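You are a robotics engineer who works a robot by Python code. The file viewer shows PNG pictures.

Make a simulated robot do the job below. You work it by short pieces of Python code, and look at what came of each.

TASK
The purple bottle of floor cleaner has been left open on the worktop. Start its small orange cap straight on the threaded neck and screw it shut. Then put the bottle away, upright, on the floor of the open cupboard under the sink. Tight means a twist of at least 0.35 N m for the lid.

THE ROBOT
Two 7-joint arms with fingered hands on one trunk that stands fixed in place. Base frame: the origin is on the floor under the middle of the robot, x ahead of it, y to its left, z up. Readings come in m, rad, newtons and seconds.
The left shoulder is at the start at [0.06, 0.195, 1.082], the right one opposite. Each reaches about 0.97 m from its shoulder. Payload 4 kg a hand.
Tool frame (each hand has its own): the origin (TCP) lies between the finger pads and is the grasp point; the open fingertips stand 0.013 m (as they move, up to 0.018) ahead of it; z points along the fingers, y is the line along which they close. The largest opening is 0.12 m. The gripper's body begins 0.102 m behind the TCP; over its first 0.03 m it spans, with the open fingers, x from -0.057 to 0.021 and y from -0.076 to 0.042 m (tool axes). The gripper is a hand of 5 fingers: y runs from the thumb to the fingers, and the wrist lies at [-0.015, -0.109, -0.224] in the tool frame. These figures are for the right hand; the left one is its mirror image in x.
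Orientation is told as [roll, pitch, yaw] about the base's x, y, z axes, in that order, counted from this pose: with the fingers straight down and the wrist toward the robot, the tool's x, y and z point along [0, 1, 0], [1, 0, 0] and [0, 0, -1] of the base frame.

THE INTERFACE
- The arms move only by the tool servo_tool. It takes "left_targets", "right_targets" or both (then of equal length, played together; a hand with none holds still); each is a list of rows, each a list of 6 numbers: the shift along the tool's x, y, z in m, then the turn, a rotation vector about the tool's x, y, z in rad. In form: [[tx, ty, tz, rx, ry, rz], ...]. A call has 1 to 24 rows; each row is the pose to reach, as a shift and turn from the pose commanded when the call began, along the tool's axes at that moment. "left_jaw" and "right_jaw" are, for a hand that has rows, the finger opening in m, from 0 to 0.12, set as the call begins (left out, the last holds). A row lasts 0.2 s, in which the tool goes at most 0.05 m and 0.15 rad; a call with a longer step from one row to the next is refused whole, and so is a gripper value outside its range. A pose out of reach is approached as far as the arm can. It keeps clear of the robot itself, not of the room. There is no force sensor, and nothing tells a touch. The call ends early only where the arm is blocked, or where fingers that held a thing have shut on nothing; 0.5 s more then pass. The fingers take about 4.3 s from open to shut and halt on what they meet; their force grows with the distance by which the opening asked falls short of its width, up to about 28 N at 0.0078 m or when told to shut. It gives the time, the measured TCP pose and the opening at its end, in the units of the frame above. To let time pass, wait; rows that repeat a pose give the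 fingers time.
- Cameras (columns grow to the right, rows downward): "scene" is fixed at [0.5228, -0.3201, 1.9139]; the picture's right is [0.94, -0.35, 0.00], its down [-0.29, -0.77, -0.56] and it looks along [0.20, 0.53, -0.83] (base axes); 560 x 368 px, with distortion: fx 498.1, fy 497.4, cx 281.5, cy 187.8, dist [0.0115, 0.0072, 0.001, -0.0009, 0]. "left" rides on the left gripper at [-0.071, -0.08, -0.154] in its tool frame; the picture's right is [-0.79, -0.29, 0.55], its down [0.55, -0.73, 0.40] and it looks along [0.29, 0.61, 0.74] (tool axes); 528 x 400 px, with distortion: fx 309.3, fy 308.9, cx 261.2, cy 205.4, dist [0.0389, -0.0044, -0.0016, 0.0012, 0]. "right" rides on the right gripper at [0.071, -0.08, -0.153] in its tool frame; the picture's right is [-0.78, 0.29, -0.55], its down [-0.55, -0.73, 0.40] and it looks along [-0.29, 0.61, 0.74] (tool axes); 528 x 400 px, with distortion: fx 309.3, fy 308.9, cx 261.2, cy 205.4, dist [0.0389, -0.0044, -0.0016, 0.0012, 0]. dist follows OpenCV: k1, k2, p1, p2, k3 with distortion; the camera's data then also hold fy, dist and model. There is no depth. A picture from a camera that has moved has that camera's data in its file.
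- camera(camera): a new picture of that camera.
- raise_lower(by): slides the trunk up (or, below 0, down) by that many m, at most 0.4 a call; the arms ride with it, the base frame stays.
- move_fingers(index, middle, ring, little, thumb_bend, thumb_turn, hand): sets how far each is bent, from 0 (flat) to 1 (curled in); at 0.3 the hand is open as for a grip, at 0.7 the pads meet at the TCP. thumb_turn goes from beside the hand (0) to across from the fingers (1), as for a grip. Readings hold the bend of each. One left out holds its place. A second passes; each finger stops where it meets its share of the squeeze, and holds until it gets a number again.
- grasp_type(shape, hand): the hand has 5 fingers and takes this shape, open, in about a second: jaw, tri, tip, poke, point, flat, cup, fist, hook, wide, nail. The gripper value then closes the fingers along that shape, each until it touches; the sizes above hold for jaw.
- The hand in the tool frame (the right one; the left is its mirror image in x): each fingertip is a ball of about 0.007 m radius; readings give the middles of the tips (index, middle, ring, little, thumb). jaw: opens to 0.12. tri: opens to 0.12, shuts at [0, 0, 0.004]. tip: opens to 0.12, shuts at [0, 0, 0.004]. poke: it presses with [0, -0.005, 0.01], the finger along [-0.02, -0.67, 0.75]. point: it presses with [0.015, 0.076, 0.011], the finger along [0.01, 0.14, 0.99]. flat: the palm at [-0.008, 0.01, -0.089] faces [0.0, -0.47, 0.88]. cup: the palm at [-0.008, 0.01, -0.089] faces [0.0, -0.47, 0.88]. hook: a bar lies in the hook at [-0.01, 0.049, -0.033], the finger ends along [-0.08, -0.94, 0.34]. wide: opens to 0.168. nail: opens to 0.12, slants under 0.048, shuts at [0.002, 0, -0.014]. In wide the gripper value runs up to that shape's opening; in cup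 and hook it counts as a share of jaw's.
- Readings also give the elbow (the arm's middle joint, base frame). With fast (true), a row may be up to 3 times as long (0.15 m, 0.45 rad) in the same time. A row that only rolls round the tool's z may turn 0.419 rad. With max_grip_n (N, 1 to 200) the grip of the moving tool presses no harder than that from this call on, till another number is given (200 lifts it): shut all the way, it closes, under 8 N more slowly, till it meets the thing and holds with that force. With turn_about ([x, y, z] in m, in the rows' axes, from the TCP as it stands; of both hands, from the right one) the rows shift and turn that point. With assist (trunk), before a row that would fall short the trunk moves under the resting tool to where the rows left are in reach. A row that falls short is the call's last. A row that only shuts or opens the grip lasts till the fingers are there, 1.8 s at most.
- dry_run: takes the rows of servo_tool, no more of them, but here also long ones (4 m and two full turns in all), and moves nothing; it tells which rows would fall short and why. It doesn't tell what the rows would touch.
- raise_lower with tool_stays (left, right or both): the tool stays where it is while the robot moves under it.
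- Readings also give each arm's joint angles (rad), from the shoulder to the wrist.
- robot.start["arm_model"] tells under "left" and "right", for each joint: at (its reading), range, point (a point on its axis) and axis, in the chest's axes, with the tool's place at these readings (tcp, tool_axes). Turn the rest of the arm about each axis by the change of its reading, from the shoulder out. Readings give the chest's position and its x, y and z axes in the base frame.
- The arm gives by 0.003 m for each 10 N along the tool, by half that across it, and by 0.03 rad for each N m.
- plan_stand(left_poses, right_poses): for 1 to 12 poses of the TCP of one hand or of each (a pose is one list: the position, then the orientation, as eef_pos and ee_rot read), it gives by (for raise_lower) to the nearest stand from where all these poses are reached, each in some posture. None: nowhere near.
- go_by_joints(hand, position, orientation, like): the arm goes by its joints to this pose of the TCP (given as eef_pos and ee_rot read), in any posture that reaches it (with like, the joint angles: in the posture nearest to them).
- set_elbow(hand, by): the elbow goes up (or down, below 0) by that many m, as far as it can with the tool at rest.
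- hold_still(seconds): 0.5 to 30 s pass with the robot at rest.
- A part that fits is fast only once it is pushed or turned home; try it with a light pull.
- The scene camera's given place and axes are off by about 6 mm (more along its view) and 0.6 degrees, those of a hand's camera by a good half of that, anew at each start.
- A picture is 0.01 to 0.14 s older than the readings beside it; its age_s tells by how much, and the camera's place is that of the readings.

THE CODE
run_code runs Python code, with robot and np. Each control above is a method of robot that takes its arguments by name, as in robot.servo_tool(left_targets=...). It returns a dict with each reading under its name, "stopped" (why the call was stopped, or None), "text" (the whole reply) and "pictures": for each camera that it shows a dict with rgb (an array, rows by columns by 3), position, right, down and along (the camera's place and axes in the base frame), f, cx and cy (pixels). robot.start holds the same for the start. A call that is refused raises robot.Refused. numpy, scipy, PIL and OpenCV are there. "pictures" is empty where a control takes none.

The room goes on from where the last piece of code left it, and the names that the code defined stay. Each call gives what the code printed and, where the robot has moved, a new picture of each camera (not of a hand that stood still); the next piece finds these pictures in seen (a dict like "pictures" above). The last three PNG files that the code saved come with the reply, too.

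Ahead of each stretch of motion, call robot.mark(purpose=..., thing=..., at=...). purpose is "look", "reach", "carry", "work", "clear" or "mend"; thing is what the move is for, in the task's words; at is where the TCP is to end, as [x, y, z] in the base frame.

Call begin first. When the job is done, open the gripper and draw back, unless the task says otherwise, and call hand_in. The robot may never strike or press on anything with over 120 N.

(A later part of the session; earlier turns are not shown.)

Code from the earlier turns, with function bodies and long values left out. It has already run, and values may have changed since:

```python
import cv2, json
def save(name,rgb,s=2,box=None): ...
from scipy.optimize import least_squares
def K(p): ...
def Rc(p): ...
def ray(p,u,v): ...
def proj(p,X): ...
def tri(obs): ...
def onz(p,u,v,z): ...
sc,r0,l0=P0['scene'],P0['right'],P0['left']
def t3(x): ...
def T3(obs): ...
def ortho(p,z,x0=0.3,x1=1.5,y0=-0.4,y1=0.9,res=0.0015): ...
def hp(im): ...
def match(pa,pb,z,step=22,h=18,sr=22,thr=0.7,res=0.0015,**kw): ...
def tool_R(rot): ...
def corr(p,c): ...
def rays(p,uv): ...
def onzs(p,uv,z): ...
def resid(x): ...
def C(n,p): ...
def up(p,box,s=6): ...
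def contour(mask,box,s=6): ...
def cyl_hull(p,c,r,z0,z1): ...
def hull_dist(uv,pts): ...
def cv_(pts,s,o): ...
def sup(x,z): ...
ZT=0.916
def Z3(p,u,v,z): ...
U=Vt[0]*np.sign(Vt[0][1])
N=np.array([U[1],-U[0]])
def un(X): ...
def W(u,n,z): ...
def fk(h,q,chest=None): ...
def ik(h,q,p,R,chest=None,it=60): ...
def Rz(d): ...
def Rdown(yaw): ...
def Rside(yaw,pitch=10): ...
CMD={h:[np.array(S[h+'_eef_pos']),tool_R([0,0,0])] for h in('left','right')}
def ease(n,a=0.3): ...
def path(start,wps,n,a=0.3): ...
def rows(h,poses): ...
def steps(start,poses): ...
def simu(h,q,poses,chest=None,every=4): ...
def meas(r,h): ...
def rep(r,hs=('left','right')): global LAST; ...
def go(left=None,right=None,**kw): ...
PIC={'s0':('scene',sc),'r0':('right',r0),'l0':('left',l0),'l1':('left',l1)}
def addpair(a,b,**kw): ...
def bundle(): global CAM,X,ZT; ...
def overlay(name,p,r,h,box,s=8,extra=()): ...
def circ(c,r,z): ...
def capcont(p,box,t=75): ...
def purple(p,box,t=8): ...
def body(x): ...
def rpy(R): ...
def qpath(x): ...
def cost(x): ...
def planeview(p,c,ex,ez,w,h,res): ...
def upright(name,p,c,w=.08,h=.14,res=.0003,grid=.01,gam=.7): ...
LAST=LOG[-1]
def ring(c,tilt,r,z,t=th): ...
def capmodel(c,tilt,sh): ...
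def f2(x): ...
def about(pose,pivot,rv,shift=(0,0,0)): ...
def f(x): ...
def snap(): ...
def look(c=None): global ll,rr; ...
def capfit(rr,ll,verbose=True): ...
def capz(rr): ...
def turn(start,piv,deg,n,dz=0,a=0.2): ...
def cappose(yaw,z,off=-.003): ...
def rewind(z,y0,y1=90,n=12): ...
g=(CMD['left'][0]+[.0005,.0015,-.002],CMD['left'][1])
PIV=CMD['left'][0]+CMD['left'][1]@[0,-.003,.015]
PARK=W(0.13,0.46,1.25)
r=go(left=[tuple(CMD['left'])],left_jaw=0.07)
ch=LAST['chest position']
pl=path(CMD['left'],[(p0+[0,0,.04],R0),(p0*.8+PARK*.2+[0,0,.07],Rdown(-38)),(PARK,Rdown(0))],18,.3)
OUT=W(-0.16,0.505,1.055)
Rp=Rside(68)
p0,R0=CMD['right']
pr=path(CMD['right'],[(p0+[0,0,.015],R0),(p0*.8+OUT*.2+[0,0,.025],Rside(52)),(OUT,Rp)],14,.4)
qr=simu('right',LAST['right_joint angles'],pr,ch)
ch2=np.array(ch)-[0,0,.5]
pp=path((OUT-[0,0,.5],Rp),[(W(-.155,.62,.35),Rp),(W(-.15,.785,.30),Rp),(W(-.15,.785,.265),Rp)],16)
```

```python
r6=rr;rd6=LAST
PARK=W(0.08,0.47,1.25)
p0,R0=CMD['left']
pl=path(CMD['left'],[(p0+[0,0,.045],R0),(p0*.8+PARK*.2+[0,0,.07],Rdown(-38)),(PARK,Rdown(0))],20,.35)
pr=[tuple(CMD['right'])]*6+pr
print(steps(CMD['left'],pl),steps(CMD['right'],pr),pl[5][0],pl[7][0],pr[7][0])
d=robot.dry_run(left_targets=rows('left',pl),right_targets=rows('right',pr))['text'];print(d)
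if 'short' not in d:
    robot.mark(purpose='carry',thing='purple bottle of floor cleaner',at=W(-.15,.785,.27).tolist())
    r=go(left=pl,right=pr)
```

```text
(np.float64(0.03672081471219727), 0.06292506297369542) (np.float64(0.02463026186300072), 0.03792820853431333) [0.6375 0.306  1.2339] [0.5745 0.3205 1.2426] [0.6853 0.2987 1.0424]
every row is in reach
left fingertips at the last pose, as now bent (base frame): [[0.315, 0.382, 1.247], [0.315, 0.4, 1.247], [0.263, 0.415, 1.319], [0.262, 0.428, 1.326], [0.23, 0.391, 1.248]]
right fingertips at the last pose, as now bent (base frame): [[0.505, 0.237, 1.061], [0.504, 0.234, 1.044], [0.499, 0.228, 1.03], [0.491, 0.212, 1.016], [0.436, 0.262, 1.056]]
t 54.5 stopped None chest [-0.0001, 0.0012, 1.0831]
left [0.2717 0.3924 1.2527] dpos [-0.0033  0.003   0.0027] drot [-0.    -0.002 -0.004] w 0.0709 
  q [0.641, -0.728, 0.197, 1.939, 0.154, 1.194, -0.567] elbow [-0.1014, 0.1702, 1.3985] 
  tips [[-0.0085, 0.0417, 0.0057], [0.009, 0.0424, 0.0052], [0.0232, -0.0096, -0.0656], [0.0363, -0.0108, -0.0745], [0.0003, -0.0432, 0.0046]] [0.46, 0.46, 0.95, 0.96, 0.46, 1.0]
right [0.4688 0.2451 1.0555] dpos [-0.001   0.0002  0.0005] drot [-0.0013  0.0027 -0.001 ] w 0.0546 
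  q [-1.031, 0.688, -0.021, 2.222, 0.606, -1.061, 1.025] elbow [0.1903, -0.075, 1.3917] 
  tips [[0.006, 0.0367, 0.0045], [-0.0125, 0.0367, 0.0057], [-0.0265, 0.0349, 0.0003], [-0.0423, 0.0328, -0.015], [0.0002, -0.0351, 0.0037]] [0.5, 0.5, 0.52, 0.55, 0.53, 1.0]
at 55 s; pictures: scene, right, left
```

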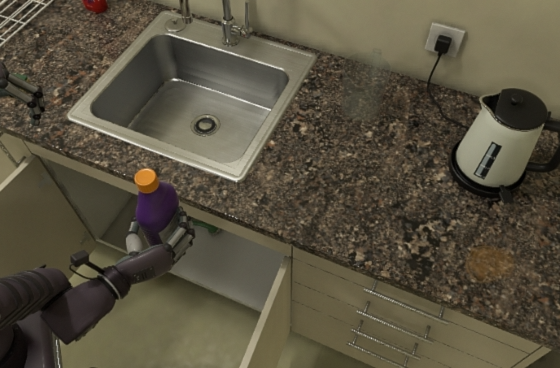

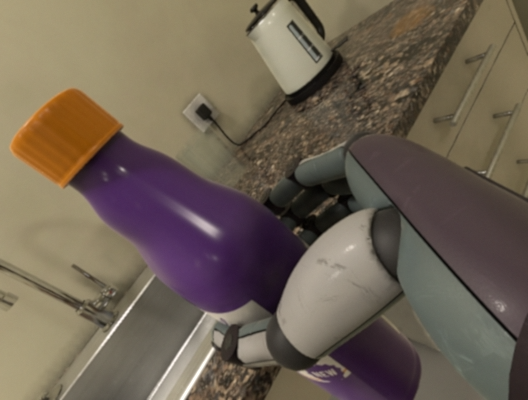

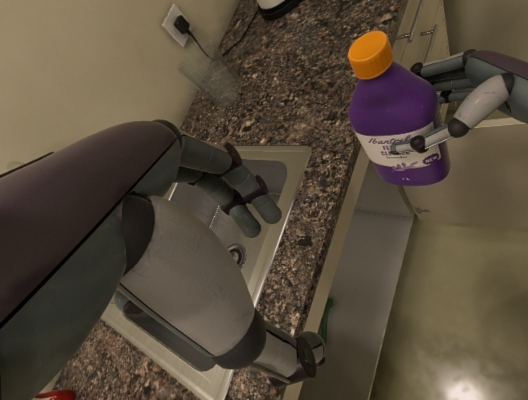

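```python
l9=seen['left'];r7=seen['right'];sc5=seen['scene'];PIC['l9']=('left',l9)
r=robot.raise_lower(by=-0.4)
dz=r['chest position'][2]-LAST['chest position'][2];print(dz)
for h in CMD: CMD[h][0]=CMD[h][0]+[0,0,dz]
rep(r);print(r['trunk travel left (down, up)'])
if not r['stopped'] and abs(dz+.4)<.01:
    r=robot.raise_lower(by=-0.1)
    dz=r['chest position'][2]-LAST['chest position'][2];print(dz)
    for h in CMD: CMD[h][0]=CMD[h][0]+[0,0,dz]
    rep(r);print(r['trunk travel left (down, up)'])
```

```text
-0.1529999999999999
t 57.1 stopped None chest [0.001, 0.0019, 0.9301]
left [0.271  0.391  1.1011] dpos [-0.004   0.0016  0.0041] drot [-0.    -0.002 -0.004] w 0.0709 
  q [0.658, -0.726, 0.202, 1.934, 0.164, 1.197, -0.578] elbow [-0.1005, 0.1678, 1.2469] 
  tips [[-0.0085, 0.0417, 0.0057], [0.009, 0.0424, 0.0052], [0.0232, -0.0096, -0.0656], [0.0363, -0.0108, -0.0745], [0.0003, -0.0432, 0.0046]] [0.46, 0.46, 0.95, 0.96, 0.46, 1.0]
right [0.4684 0.2451 0.9059] dpos [-0.0014  0.0002  0.0039] drot [-0.0013  0.0027 -0.001 ] w 0.0545 
  q [-1.033, 0.686, -0.024, 2.222, 0.606, -1.058, 1.025] elbow [0.1934, -0.0779, 1.2355] 
  tips [[0.006, 0.0367, 0.0045], [-0.0125, 0.0367, 0.0057], [-0.0274, 0.0341, 0.0], [-0.0423, 0.0328, -0.015], [0.0002, -0.0351, 0.0037]] [0.5, 0.5, 0.52, 0.55, 0.53, 1.0]
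[-0.353, 0.237]
at 57 s; pictures: scene, right, left
```

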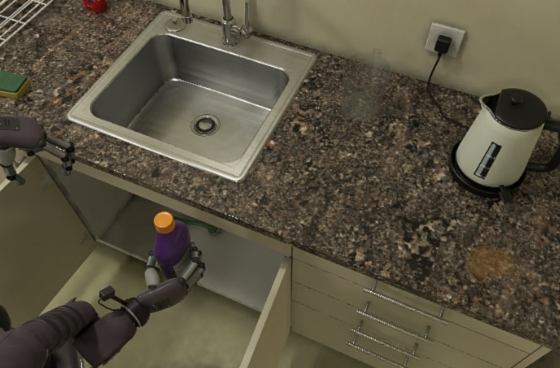

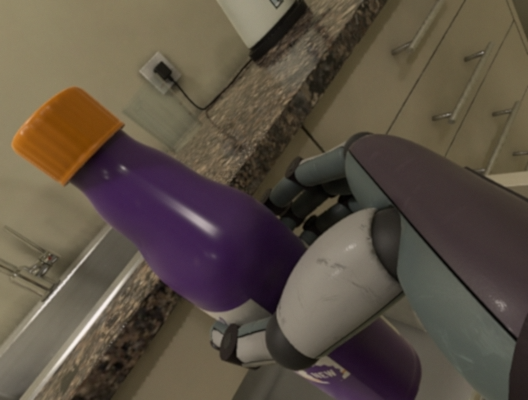

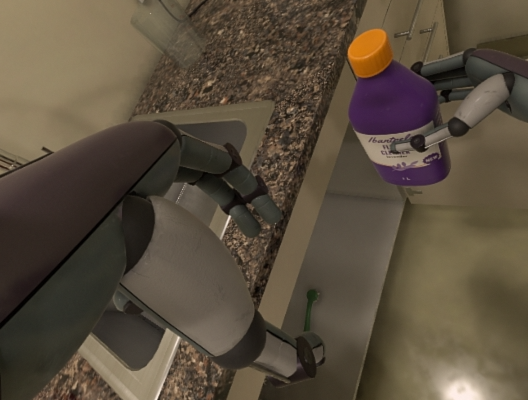

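```python
print(r['text']);l10=seen['left'];r8=seen['right'];sc6=seen['scene']
save('a.png',(255*(l10['rgb']/255.)**.7).astype('u1'),3)
```

```text
time: 57.1
left_eef_pos: [0.271, 0.391, 1.1011]
left_ee_rot: [0.0, -0.002, -0.004]
left_width: 0.0709
left_shape: tri
left_bend: [0.46, 0.46, 0.95, 0.96, 0.46, 1.0]
left_fingertips: [[-0.0085, 0.0417, 0.0057], [0.009, 0.0424, 0.0052], [0.0232, -0.0096, -0.0656], [0.0363, -0.0108, -0.0745], [0.0003, -0.0432, 0.0046]]
left_joint angles: [0.658, -0.726, 0.202, 1.934, 0.164, 1.197, -0.578]
left_elbow: [-0.1005, 0.1678, 1.2469]
left hand out of reach, approached as far as the arm can: row 1 (row 1: the arm would meet the robot's body; short by 0.248 m and 0.0 rad)
right_eef_pos: [0.4684, 0.2451, 0.9059]
right_ee_rot: [1.394, 0.002, -0.385]
right_width: 0.0545
right_shape: jaw
right_bend: [0.5, 0.5, 0.52, 0.55, 0.53, 1.0]
right_fingertips: [[0.006, 0.0367, 0.0045], [-0.0125, 0.0367, 0.0057], [-0.0274, 0.0341, 0.0], [-0.0423, 0.0328, -0.015], [0.0002, -0.0351, 0.0037]]
right_joint angles: [-1.033, 0.686, -0.024, 2.222, 0.606, -1.058, 1.025]
right_elbow: [0.1934, -0.0779, 1.2355]
trunk travel left (down, up): [-0.353, 0.237]
chest position: [0.001, 0.0019, 0.9301]
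chest axes: [[1.0, 0.0, -0.0007], [0.0, 1.0, -0.0012], [0.0007, 0.0012, 1.0]]
at 57 s; pictures: a.png
```

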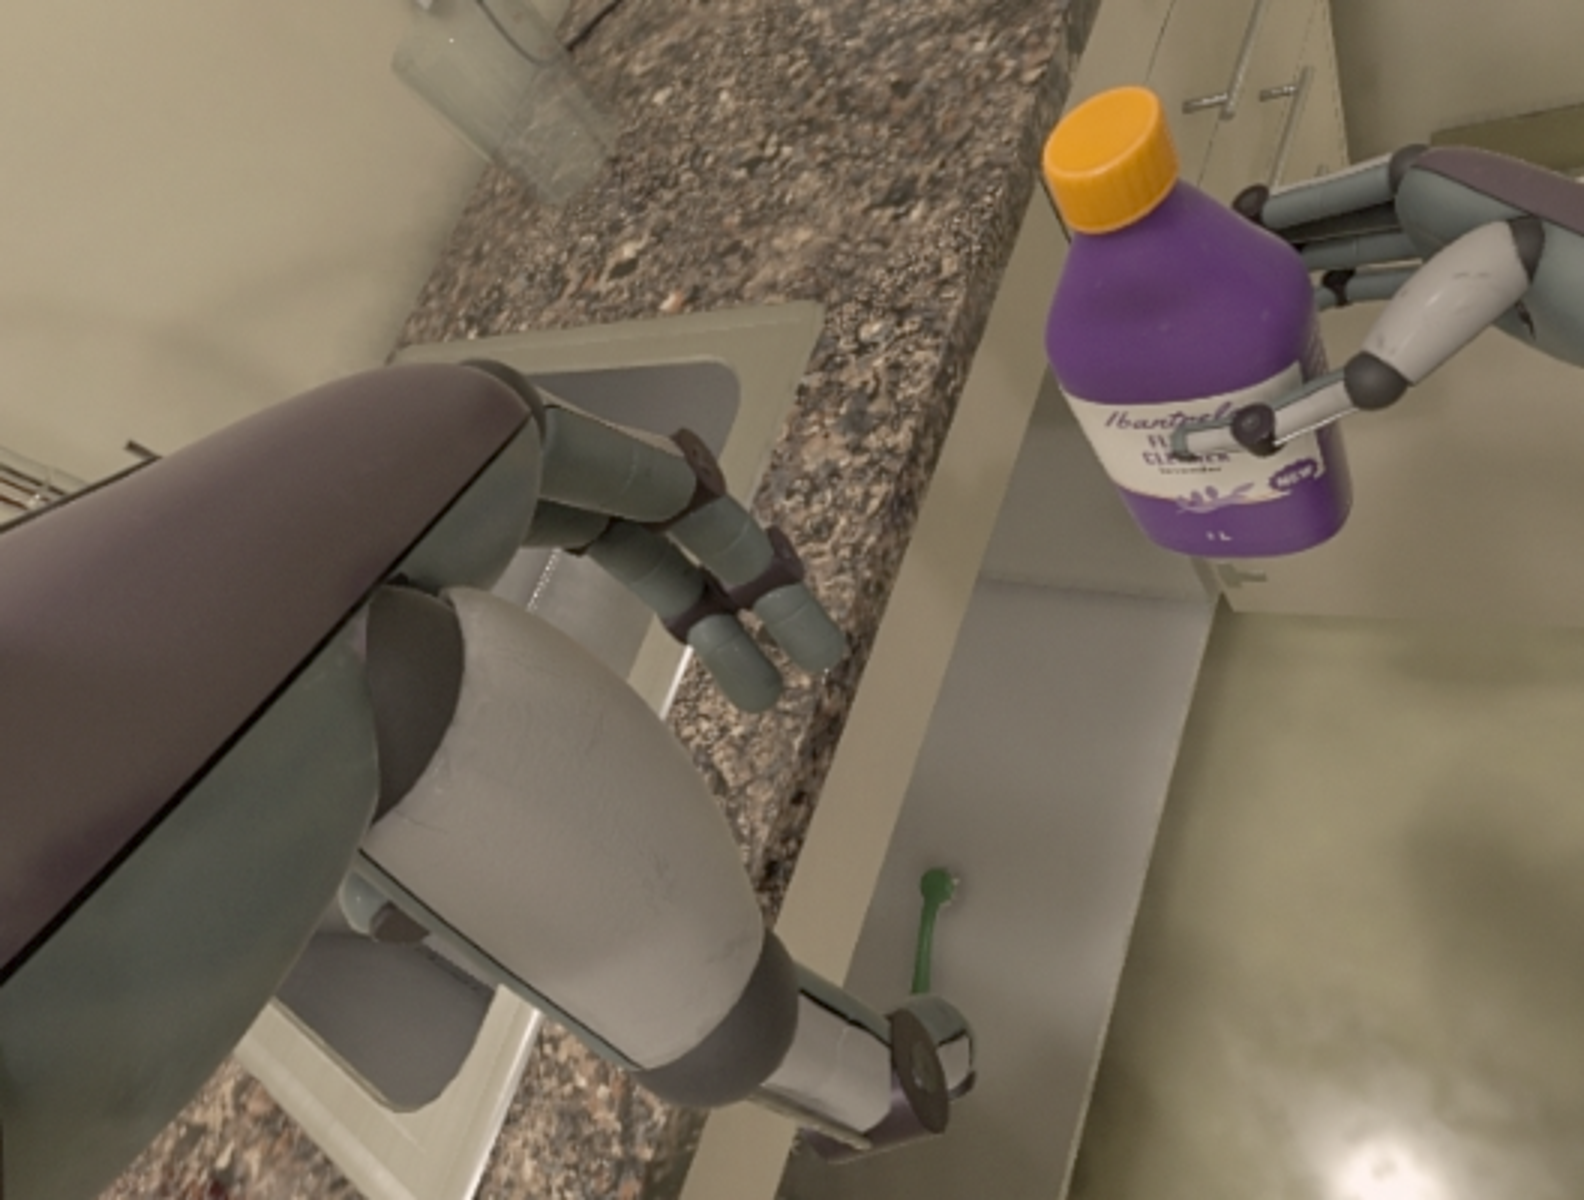

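```python
ch=LAST['chest position']
for u_,n_,z_,y_ in ((.22,.48,1.15,0),(.2,.48,1.25,0),(.08,.49,1.3,0),(.15,.49,1.28,-20),(.2,.48,1.15,-40)):
    pl=path(CMD['left'],[(W(u_,n_,z_),Rdown(y_))],8,.4);print(u_,n_,z_,y_);simu('left',LAST['left_joint angles'],pl,ch,8)
    print(robot.dry_run(left_targets=rows('left',pl))['text'].split('\n')[0])
PIC['l10']=('left',l10)
addpair('l9','s0',sr=10,step=18);addpair('l10','s0',sr=10,step=16,thr=.6);bundle()
save('a.png',(255*(l9['rgb']/255.)**.7).astype('u1'),5,(300,170,480,400));save('b.png',(255*(sc6['rgb']/255.)**.7).astype('u1'),6,(80,180,300,340))
```

```text
0.22 0.48 1.15 0
7 [ 0.57 -0.63 -0.13  1.61  0.1   1.46 -0.79] err 0.0001 elb [-0.09  0.21  1.25] wr [0.07 0.51 1.37]
every row is in reach
0.2 0.48 1.25 0
7 [ 0.57 -0.5  -0.    1.22  0.09  1.7  -0.64] err 0.0000 elb [-0.05  0.24  1.26] wr [0.09 0.5  1.47]
every row is in reach
0.08 0.49 1.3 0
7 [ 0.67 -0.39  0.4   1.09  0.03  1.7  -0.35] err 0.0000 elb [-0.01  0.24  1.27] wr [0.18 0.42 1.52]
every row is in reach
0.15 0.49 1.28 -20
7 [ 0.42 -0.33  0.04  0.99  0.16  1.89 -0.74] err 0.0000 elb [-0.01  0.28  1.27] wr [0.14 0.5  1.5 ]
every row is in reach
0.2 0.48 1.15 -40
7 [ 0.25 -0.49 -0.29  1.43  0.19  1.8  -1.24] err 0.0000 elb [-0.07  0.29  1.25] wr [0.12 0.56 1.37]
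every row is in reach
l9 s0 263
l10 s0 266
[[ 0.0014  0.0092 -0.0024  0.0032  0.0049 -0.0086]
 [ 0.0014 -0.0014 -0.0074 -0.0005 -0.0039  0.005 ]
 [-0.0032  0.0035  0.0009 -0.0045 -0.0017 -0.0021]] 0.9086295505025732 0.261196967788915
[[ 0.     -0.      0.     -0.     -0.      0.    ]
 [-0.0002  0.0001 -0.0009 -0.001   0.002   0.0013]
 [-0.0004  0.0004  0.0004 -0.0002  0.0011  0.    ]
 [-0.     -0.0005 -0.0004 -0.0001 -0.0014 -0.0003]
 [ 0.0011  0.0005  0.0002  0.0004 -0.0002  0.0003]
 [ 0.0001  0.0008 -0.      0.0003  0.0003 -0.0001]
 [-0.0005  0.0001 -0.0002  0.0001  0.0003  0.0009]
 [ 0.0006 -0.0003 -0.0001  0.0001 -0.0011 -0.0004]
 [-0.0003  0.0004  0.0006 -0.0001  0.0004 -0.0006]
 [-0.0003 -0.0007  0.0009  0.0005 -0.0012 -0.0004]
 [ 0.0003 -0.0001 -0.0004  0.0005 -0.0007 -0.0003]
 [-0.     -0.0002 -0.0001  0.0002 -0.0001 -0.0004]
 [-0.0002 -0.0002 -0.0001 -0.001   0.0003  0.0002]]
[0.0012 0.001  0.0011 0.0007 0.0009 0.0007 0.0007 0.0006 0.0007 0.0007
 0.0009 0.0007 0.0006 0.0005 0.0007 0.0007 0.0007 0.0008 0.0009]
at 57 s; pictures: scene, a.png, b.png
```

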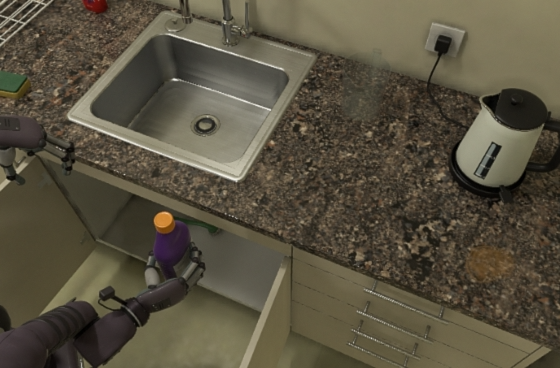

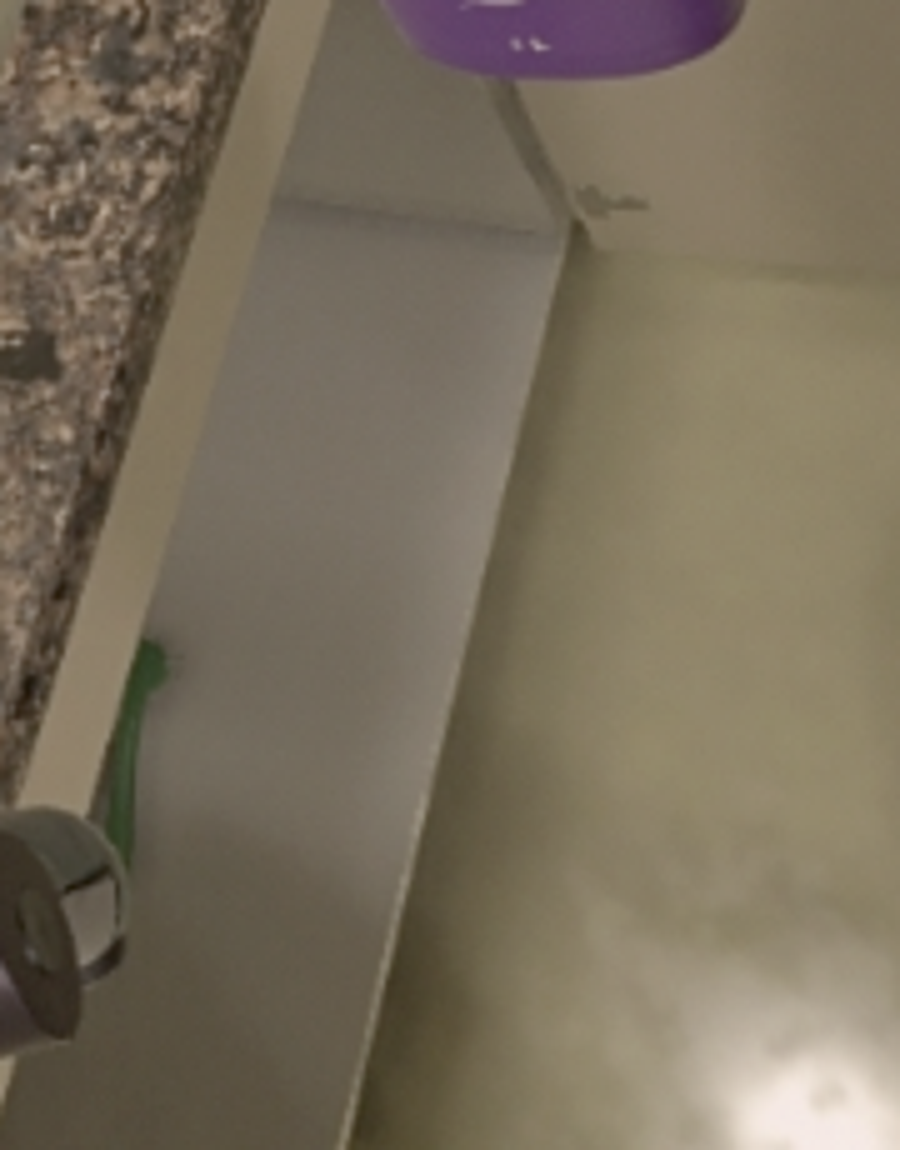

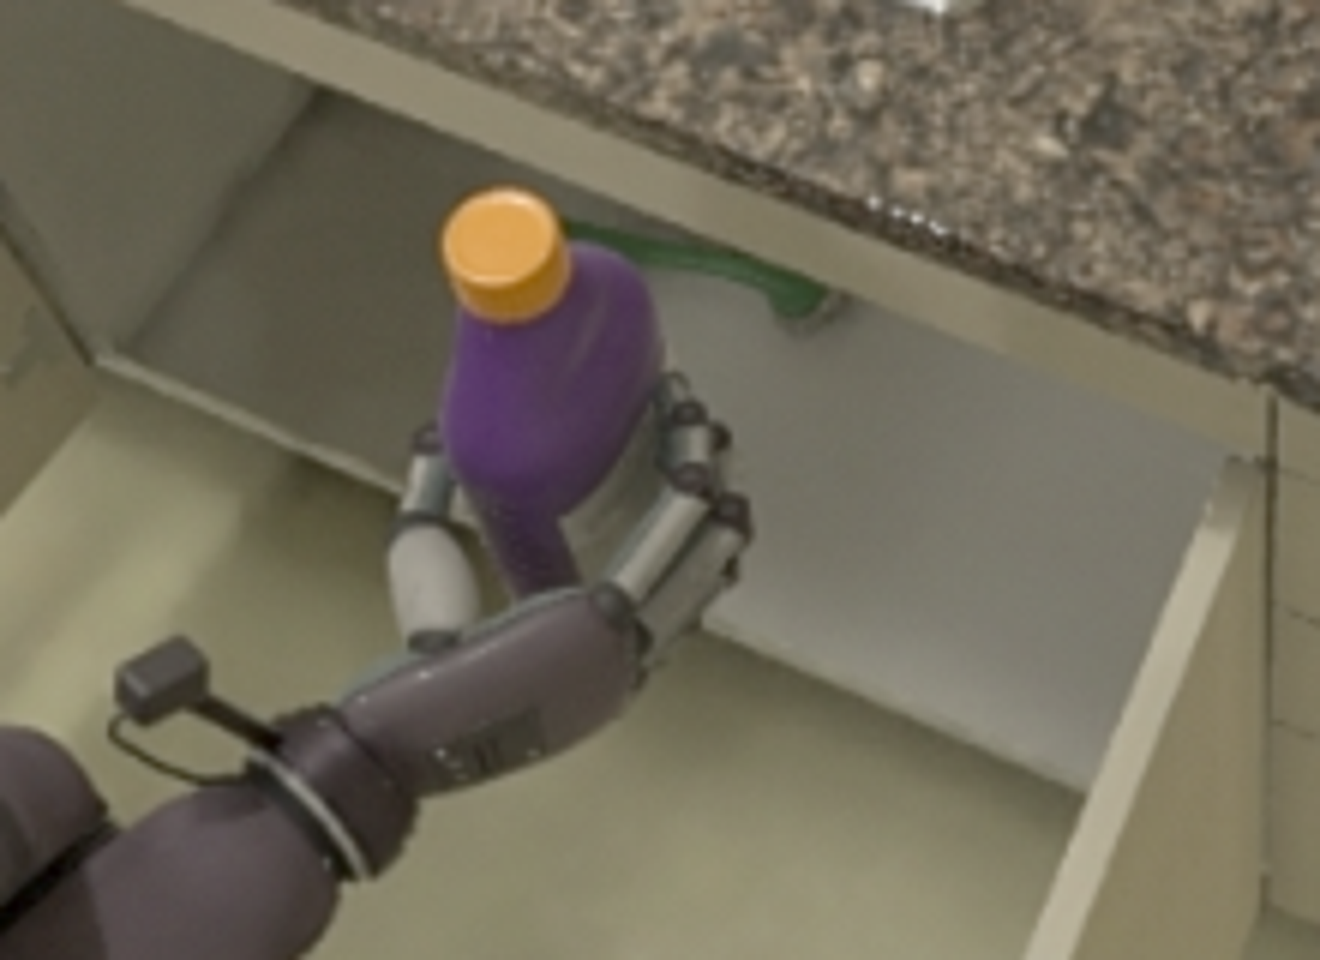

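```python
def trunk(by,stay=None):
    r=robot.raise_lower(by=by,**({'tool_stays':stay} if stay else {}))
    dz=r['trunk travel left (down, up)'][0]-LAST['trunk travel left (down, up)'][0];dz=-dz;print('moved',dz)
    for h in CMD:
        if h!=stay: CMD[h][0]=CMD[h][0]+[0,0,dz]
    rep(r);print(r['trunk travel left (down, up)'],[l for l in r['text'].split('\n') if 'short' in l or 'reach' in l]);return r,dz
for h in CMD: CMD[h][0]=CMD[h][0]+[0,0,.002]
r,dz=trunk(-0.2,'left')
if abs(dz+.2)<.01 and not r['stopped']: r,dz=trunk(-0.15)
```

```text
moved -0.19999999999999998
t 60.6 stopped None chest [0.0006, 0.0005, 0.7313]
left [0.2713 0.3912 1.1013] dpos [-0.0037  0.0018  0.0023] drot [-0.    -0.002 -0.004] w 0.0709 
  q [0.674, -0.447, 0.387, 1.122, 0.054, 1.716, -0.354] elbow [-0.0237, 0.2311, 1.073] 
  tips [[-0.0085, 0.0417, 0.0057], [0.009, 0.0424, 0.0052], [0.0232, -0.0096, -0.0656], [0.0363, -0.0108, -0.0745], [0.0003, -0.0432, 0.0046]] [0.46, 0.46, 0.95, 0.96, 0.46, 1.0]
right [0.4683 0.2448 0.7044] dpos [-0.0015 -0.0001  0.0004] drot [-0.0004  0.0023 -0.001 ] w 0.0547 
  q [-1.033, 0.686, -0.024, 2.222, 0.604, -1.059, 1.026] elbow [0.1897, -0.0758, 1.0375] 
  tips [[0.0047, 0.0374, 0.005], [-0.0112, 0.0369, 0.0044], [-0.0281, 0.035, -0.0001], [-0.0423, 0.0328, -0.015], [-0.0011, -0.0349, 0.0038]] [0.5, 0.5, 0.52, 0.55, 0.53, 1.0]
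[-0.153, 0.437] []
moved -0.15
t 62.9 stopped None chest [0.0019, 0.0022, 0.5808]
left [0.2725 0.391  0.9517] dpos [-0.0025  0.0016  0.0027] drot [-0.    -0.002 -0.004] w 0.0709 
  q [0.668, -0.445, 0.387, 1.121, 0.051, 1.717, -0.351] elbow [-0.0264, 0.2274, 0.9257] 
  tips [[-0.0085, 0.0417, 0.0057], [0.009, 0.0424, 0.0052], [0.0232, -0.0096, -0.0656], [0.0363, -0.0108, -0.0745], [0.0003, -0.0432, 0.0046]] [0.46, 0.46, 0.95, 0.96, 0.46, 1.0]
right [0.4688 0.2439 0.5551] dpos [-0.001  -0.001   0.0011] drot [-0.0012  0.0005 -0.001 ] w 0.0547 
  q [-1.035, 0.686, -0.026, 2.222, 0.606, -1.059, 1.026] elbow [0.1878, -0.078, 0.8885] 
  tips [[0.0047, 0.0374, 0.005], [-0.0112, 0.0369, 0.0044], [-0.0281, 0.035, -0.0001], [-0.0423, 0.0328, -0.015], [-0.0001, -0.0357, 0.004]] [0.5, 0.5, 0.52, 0.55, 0.53, 1.0]
[-0.003, 0.587] []
at 63 s; pictures: scene, right, left
```

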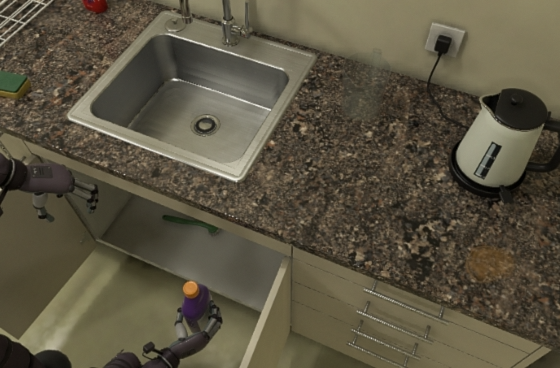

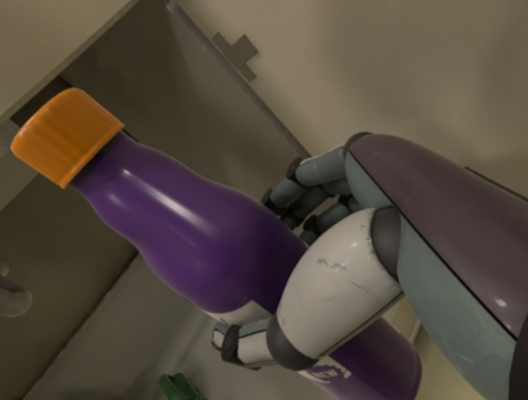

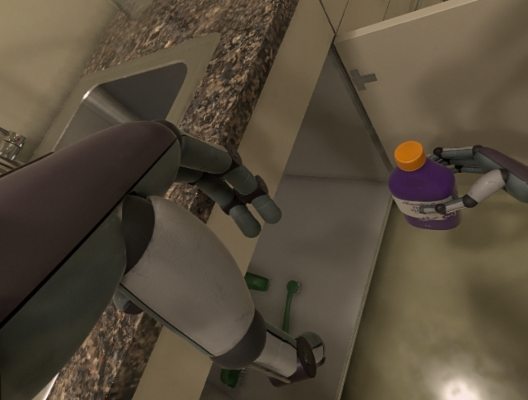

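```python
l11=seen['left'];r9=seen['right'];sc7=seen['scene']
def avg(cam,n=5):
    ps=[robot.camera(camera=cam)['pictures'][cam] for _ in range(n)];p=dict(ps[0]);p['rgb']=np.mean([q['rgb'] for q in ps],0).round().astype('u1');return p
l11=avg('left');r9=avg('right');sc7=avg('scene')
def br(p,g=1.9): return np.clip(p['rgb'].astype(float)*g,0,255).astype('u1')
save('a.png',br(r9,2.3),3);save('b.png',br(l11),5,(220,130,470,400));save('c.png',br(sc7,1.6),6,(80,180,300,340))
```

```text
at 63 s; pictures: a.png, b.png, c.png
```

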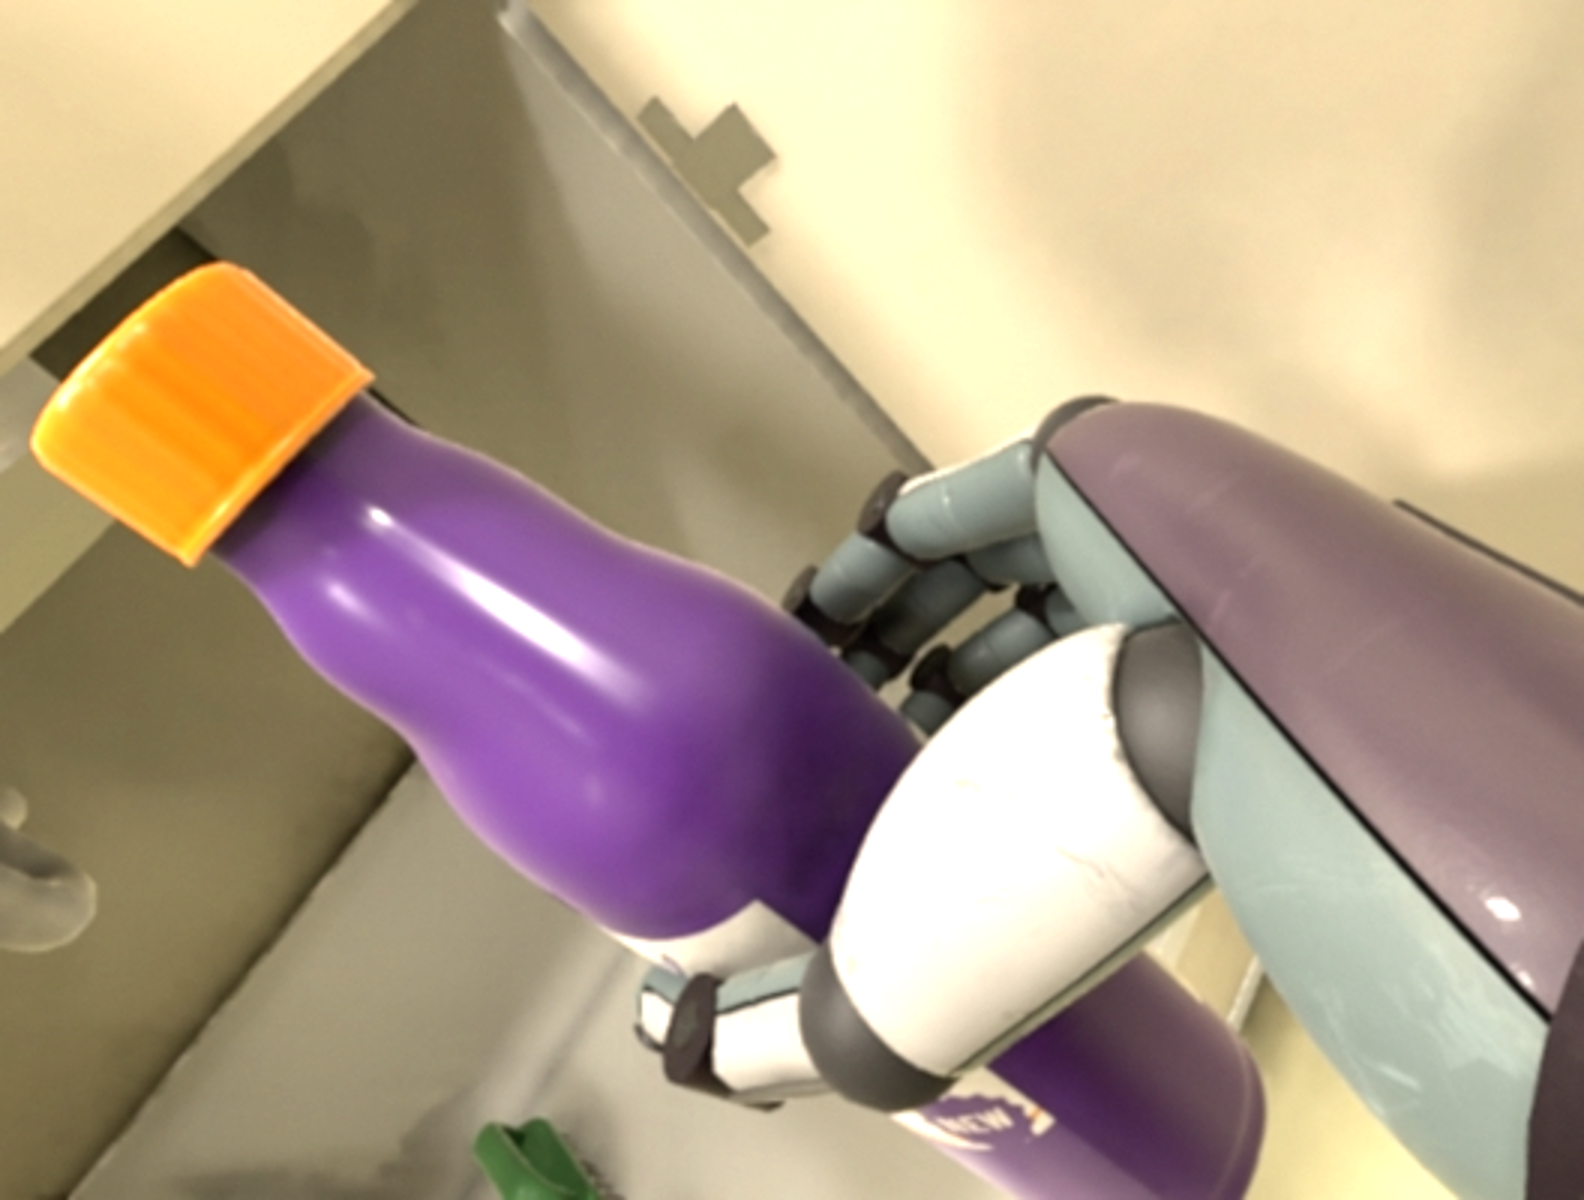

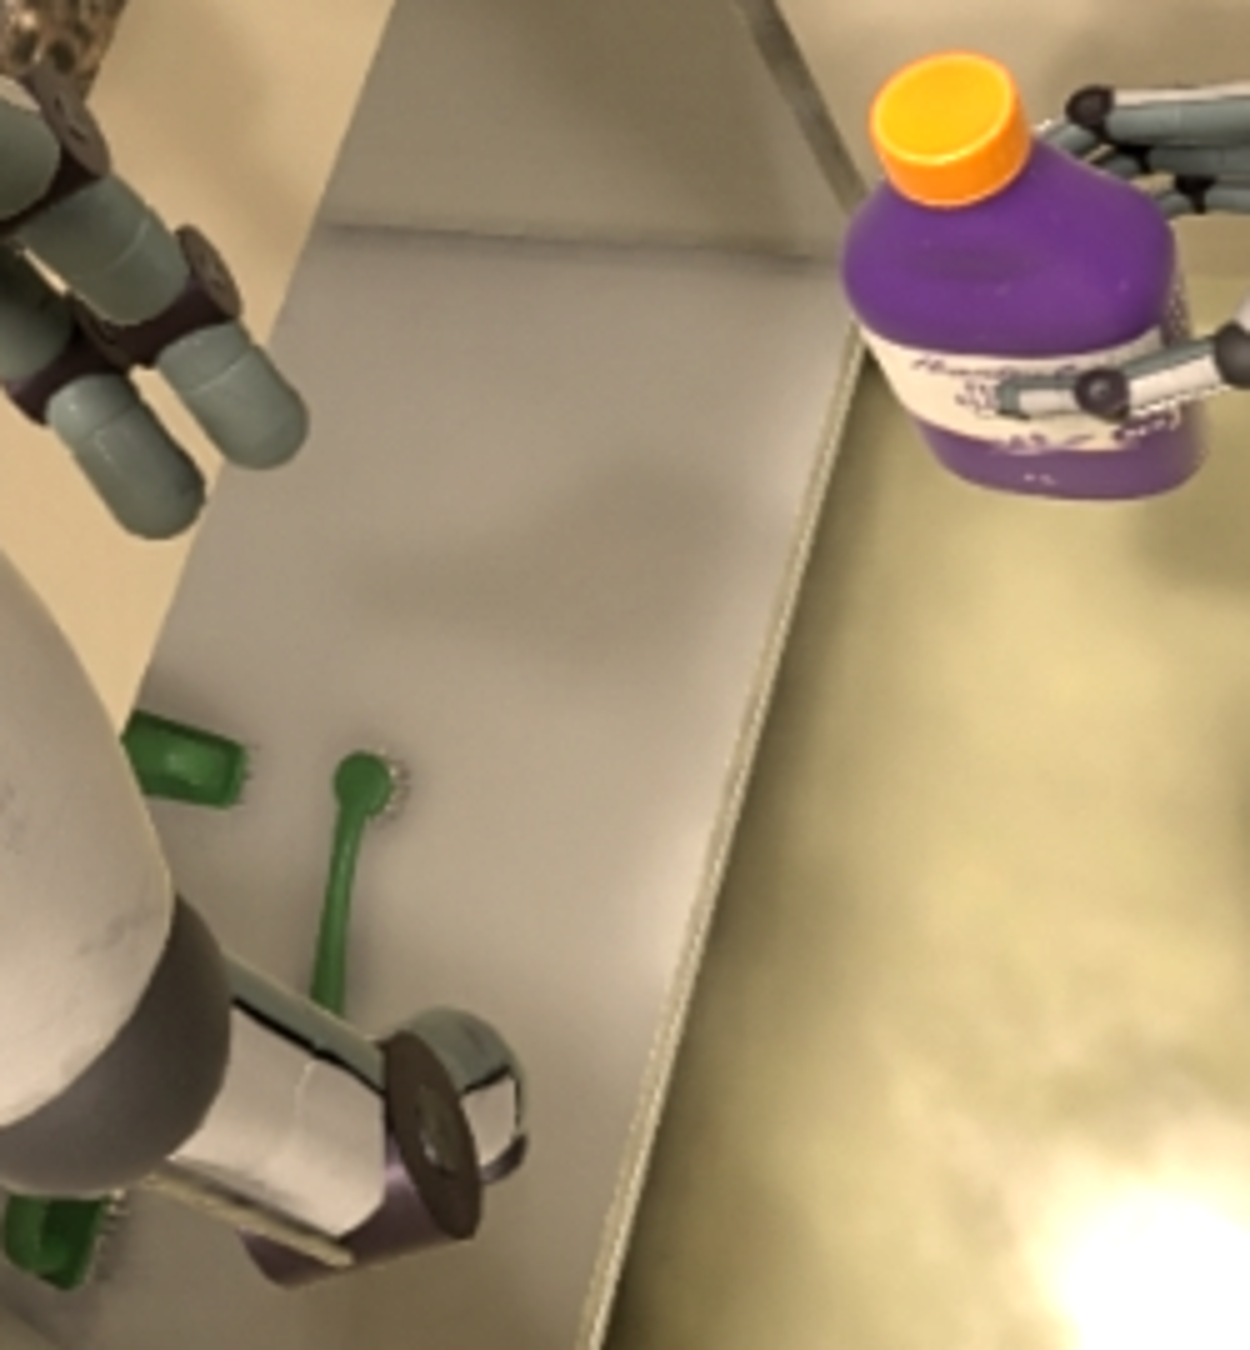

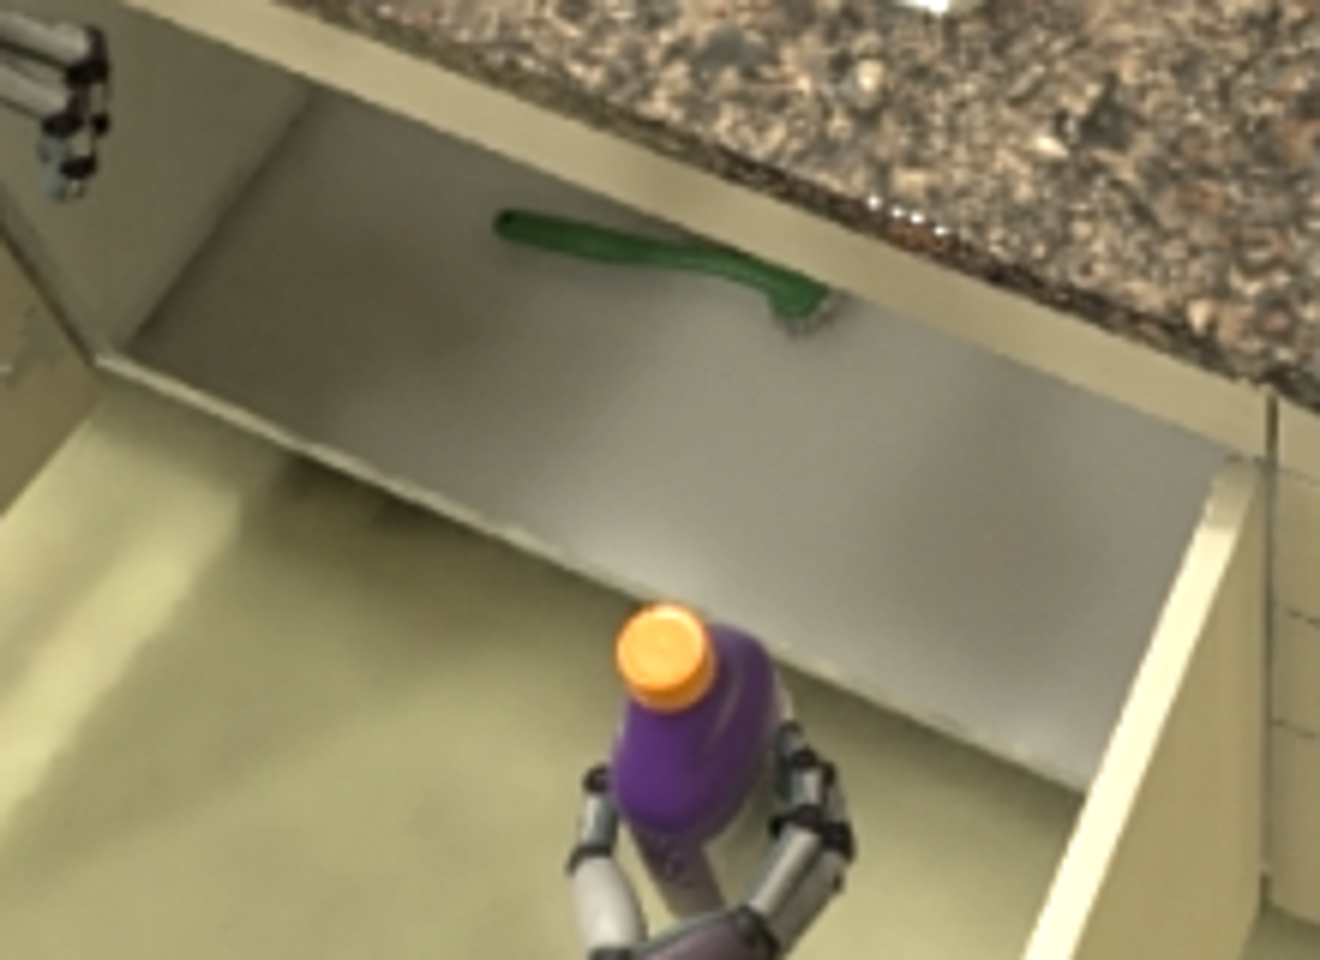

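```python
L11=C('left',l11);R9=C('right',r9);SC=CAM['s0']
bot=[(SC,cv_([(100,368),(400,496),(600,584),(850,692),(1080,795)],6,(80,180))),(CAM['r0'],cv_([(0,793),(127,768)],3,(0,0))),(CAM['l0'],cv_([(1322,845),(1255,1195)],3,(0,0))),
(CAM['l9'],cv_([(572,228),(448,740),(350,1148)],5,(300,170))),(CAM['l10'],cv_([(1218,600),(1137,905),(1068,1195)],3,(0,0))),(L11,cv_([(866,355),(757,760),(690,1010),(606,1348)],5,(220,130)))]
top=[(L11,cv_([(857,345),(745,755),(676,1000),(583,1348)],5,(220,130))),(SC,cv_([(108,352),(400,478),(600,566)],6,(80,180)))]
wall=[(L11,cv_([(330,226),(560,241),(810,263)],5,(220,130))),(CAM['l9'],cv_([(280,200),(530,232)],5,(300,170))),(CAM['l10'],cv_([(985,580),(1190,600)],3,(0,0))),(CAM['l0'],cv_([(1235,828),(1305,842)],3,(0,0))),(CAM['r0'],cv_([(90,592),(122,755)],3,(0,0)))]
def f3(x):
    n0,zb,zt,uw,a=x;o=[]
    for grp,z in((bot,zb),(top,zt)):
        for p,c in grp:
            P=onzs(p,c,z);o.append(P[:,:2]@N-n0-a*(P[:,:2]@U))
    for p,c in wall:
        P=onzs(p,c,zt);o.append(P[:,:2]@U-uw)
    return np.concatenate(o)*1000
s=least_squares(f3,[.69,.14,.16,-.35,0],x_scale=.001);print(s.x,np.round(s.fun,1),np.sqrt(np.diag(np.linalg.inv(s.jac.T@s.jac)))*s.fun.std());FL=s.x
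Xh,e=tri([(SC,*cv_((798,290),6,(80,180))),(L11,*cv_((360,780),5,(220,130)))]);print('brush head',un(Xh),e)
Xh,e=tri([(SC,*cv_((797,336),6,(80,180))),(L11,*cv_((408,775),5,(220,130)))]);print('bristle',un(Xh),e)
Xh,e=tri([(R9,*cv_((535,1140),3,(0,0))),(L11,*cv_((140,735),5,(220,130)))]);print('scrub',un(Xh),e)
# bottle in hand now vs on the worktop
a=cv2.cvtColor(r6['rgb'],cv2.COLOR_RGB2GRAY);save('a.png',np.concatenate([br(r6,1.5)[60:400,0:450],br(r9,1.5)[60:400,0:450]],0),2)
print(meas(rd6,'right')[0][2]-ZT)
pp=path(CMD['right'],[(W(-.155,.615,.375),Rp),(W(-.15,.765,.32),Rp),(W(-.15,.79,.305),Rp)],18,.35)
simu('right',LAST['right_joint angles'],pp,LAST['chest position'],3)
print(robot.dry_run(right_targets=rows('right',pp+[(W(-.15,.79,.27),Rp)]))['text'])
```

```text
[ 0.6903  0.1281  0.1551 -0.3623 -0.0005] [-1.2 -0.1 -0.9 -0.6 -2.3  1.9  2.6  2.8 -1.6  1.4 -0.   1.3  1.7  4.3
  1.8 -2.2 -2.2 -1.4 -2.7 -4.  -3.6 -1.3  0.2  2.5  2.3  1.3  1.  -0.1
  3.5 -1.4 -2.6 -2.  -3.6  3.6 -0.8  0.5  1.8] [0.0014 0.0051 0.0039 0.0014 0.0016]
brush head [0.0585 0.9038 0.1964] [[0.1, -0.7], [0.9, 0.1]]
bristle [0.0453 0.8762 0.1884] [[0.1, -0.6], [0.7, 0.1]]
scrub [0.077  1.0848 0.2125] [[-0.2, 2.3], [-0.3, -1.3]]
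0.12167044949742678
2 [-1.01  0.81 -0.02  2.19  0.55 -1.13  1.08] err 0.0000 elb [ 0.21 -0.05  0.87] wr [0.29 0.09 0.54]
5 [-0.95  1.06 -0.02  2.03  0.48 -1.21  1.14] err 0.0000 elb [0.25 0.01 0.8 ] wr [0.32 0.11 0.47]
8 [-0.91  1.28 -0.02  1.77  0.45 -1.17  1.13] err 0.0000 elb [0.28 0.04 0.74] wr [0.35 0.16 0.4 ]
11 [-0.87  1.46 -0.02  1.41  0.45 -1.01  1.04] err 0.0000 elb [0.29 0.06 0.67] wr [0.41 0.21 0.37]
14 [-0.83  1.69  0.    0.93  0.51 -0.78  0.89] err 0.0001 elb [0.29 0.07 0.6 ] wr [0.46 0.27 0.35]
17 [-0.8   1.83  0.03  0.65  0.55 -0.66  0.78] err 0.0000 elb [0.29 0.07 0.55] wr [0.48 0.29 0.33]
every row is in reach
right fingertips at the last pose, as now bent (base frame): [[0.699, 0.446, 0.274], [0.698, 0.443, 0.258], [0.694, 0.436, 0.242], [0.685, 0.421, 0.23], [0.632, 0.471, 0.269]]
at 63 s; pictures: scene, a.png
```

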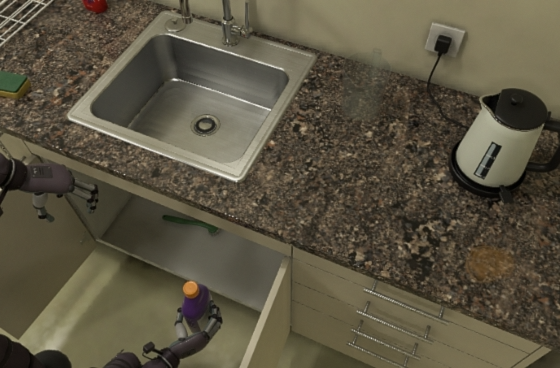

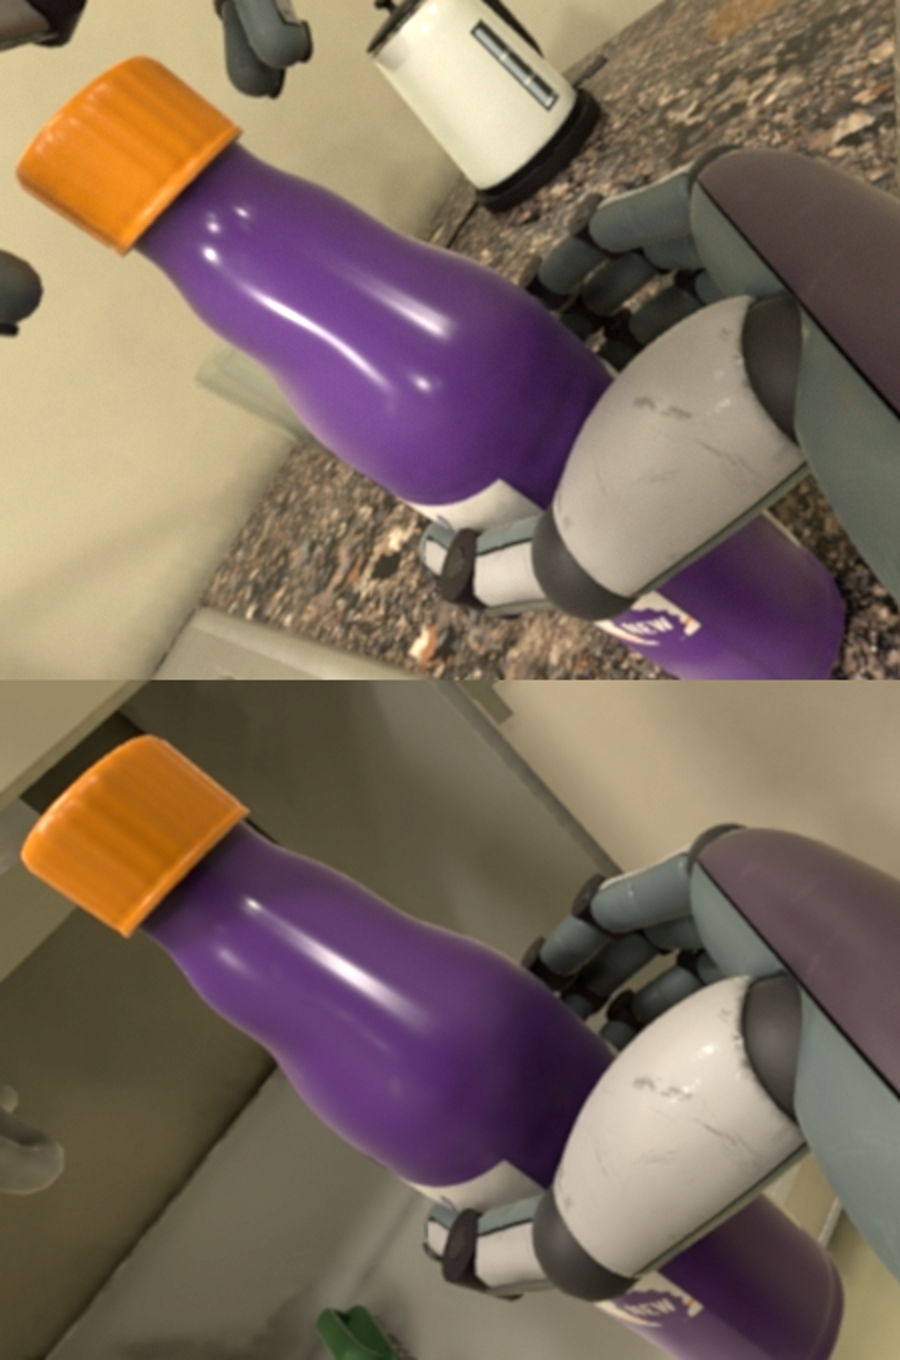

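```python
robot.mark(purpose='carry',thing='purple bottle of floor cleaner',at=W(-.15,.79,.274).tolist())
print(steps(CMD['right'],pp))
r=go(right=pp);print([l for l in r['text'].split('\n') if 'short' in l or 'reach' in l])
l12=avg('left');r10=avg('right');sc8=avg('scene')
save('a.png',br(r10,2.0),3);save('b.png',br(l12),5,(220,130,470,400));save('c.png',br(sc8,1.6),6,(80,180,300,340))
```

```text
(np.float64(0.030960411622262016), 2.473303711351709e-16)
t 67.7 stopped None chest [0.0005, 0.0011, 0.5791]
right [0.6634 0.4533 0.3045] dpos [-0.0004 -0.0005 -0.0005] drot [-0.0013  0.0027 -0.001 ] w 0.0547 
  q [-0.799, 1.819, 0.049, 0.654, 0.541, -0.667, 0.764] elbow [0.2903, 0.0717, 0.5463] 
  tips [[0.0047, 0.0374, 0.005], [-0.0113, 0.0362, 0.0046], [-0.0274, 0.0345, 0.0005], [-0.0423, 0.0328, -0.015], [-0.0001, -0.0357, 0.004]] [0.5, 0.5, 0.52, 0.55, 0.53, 1.0]
[]
at 68 s; pictures: scene, right, a.png, b.png, c.png
```

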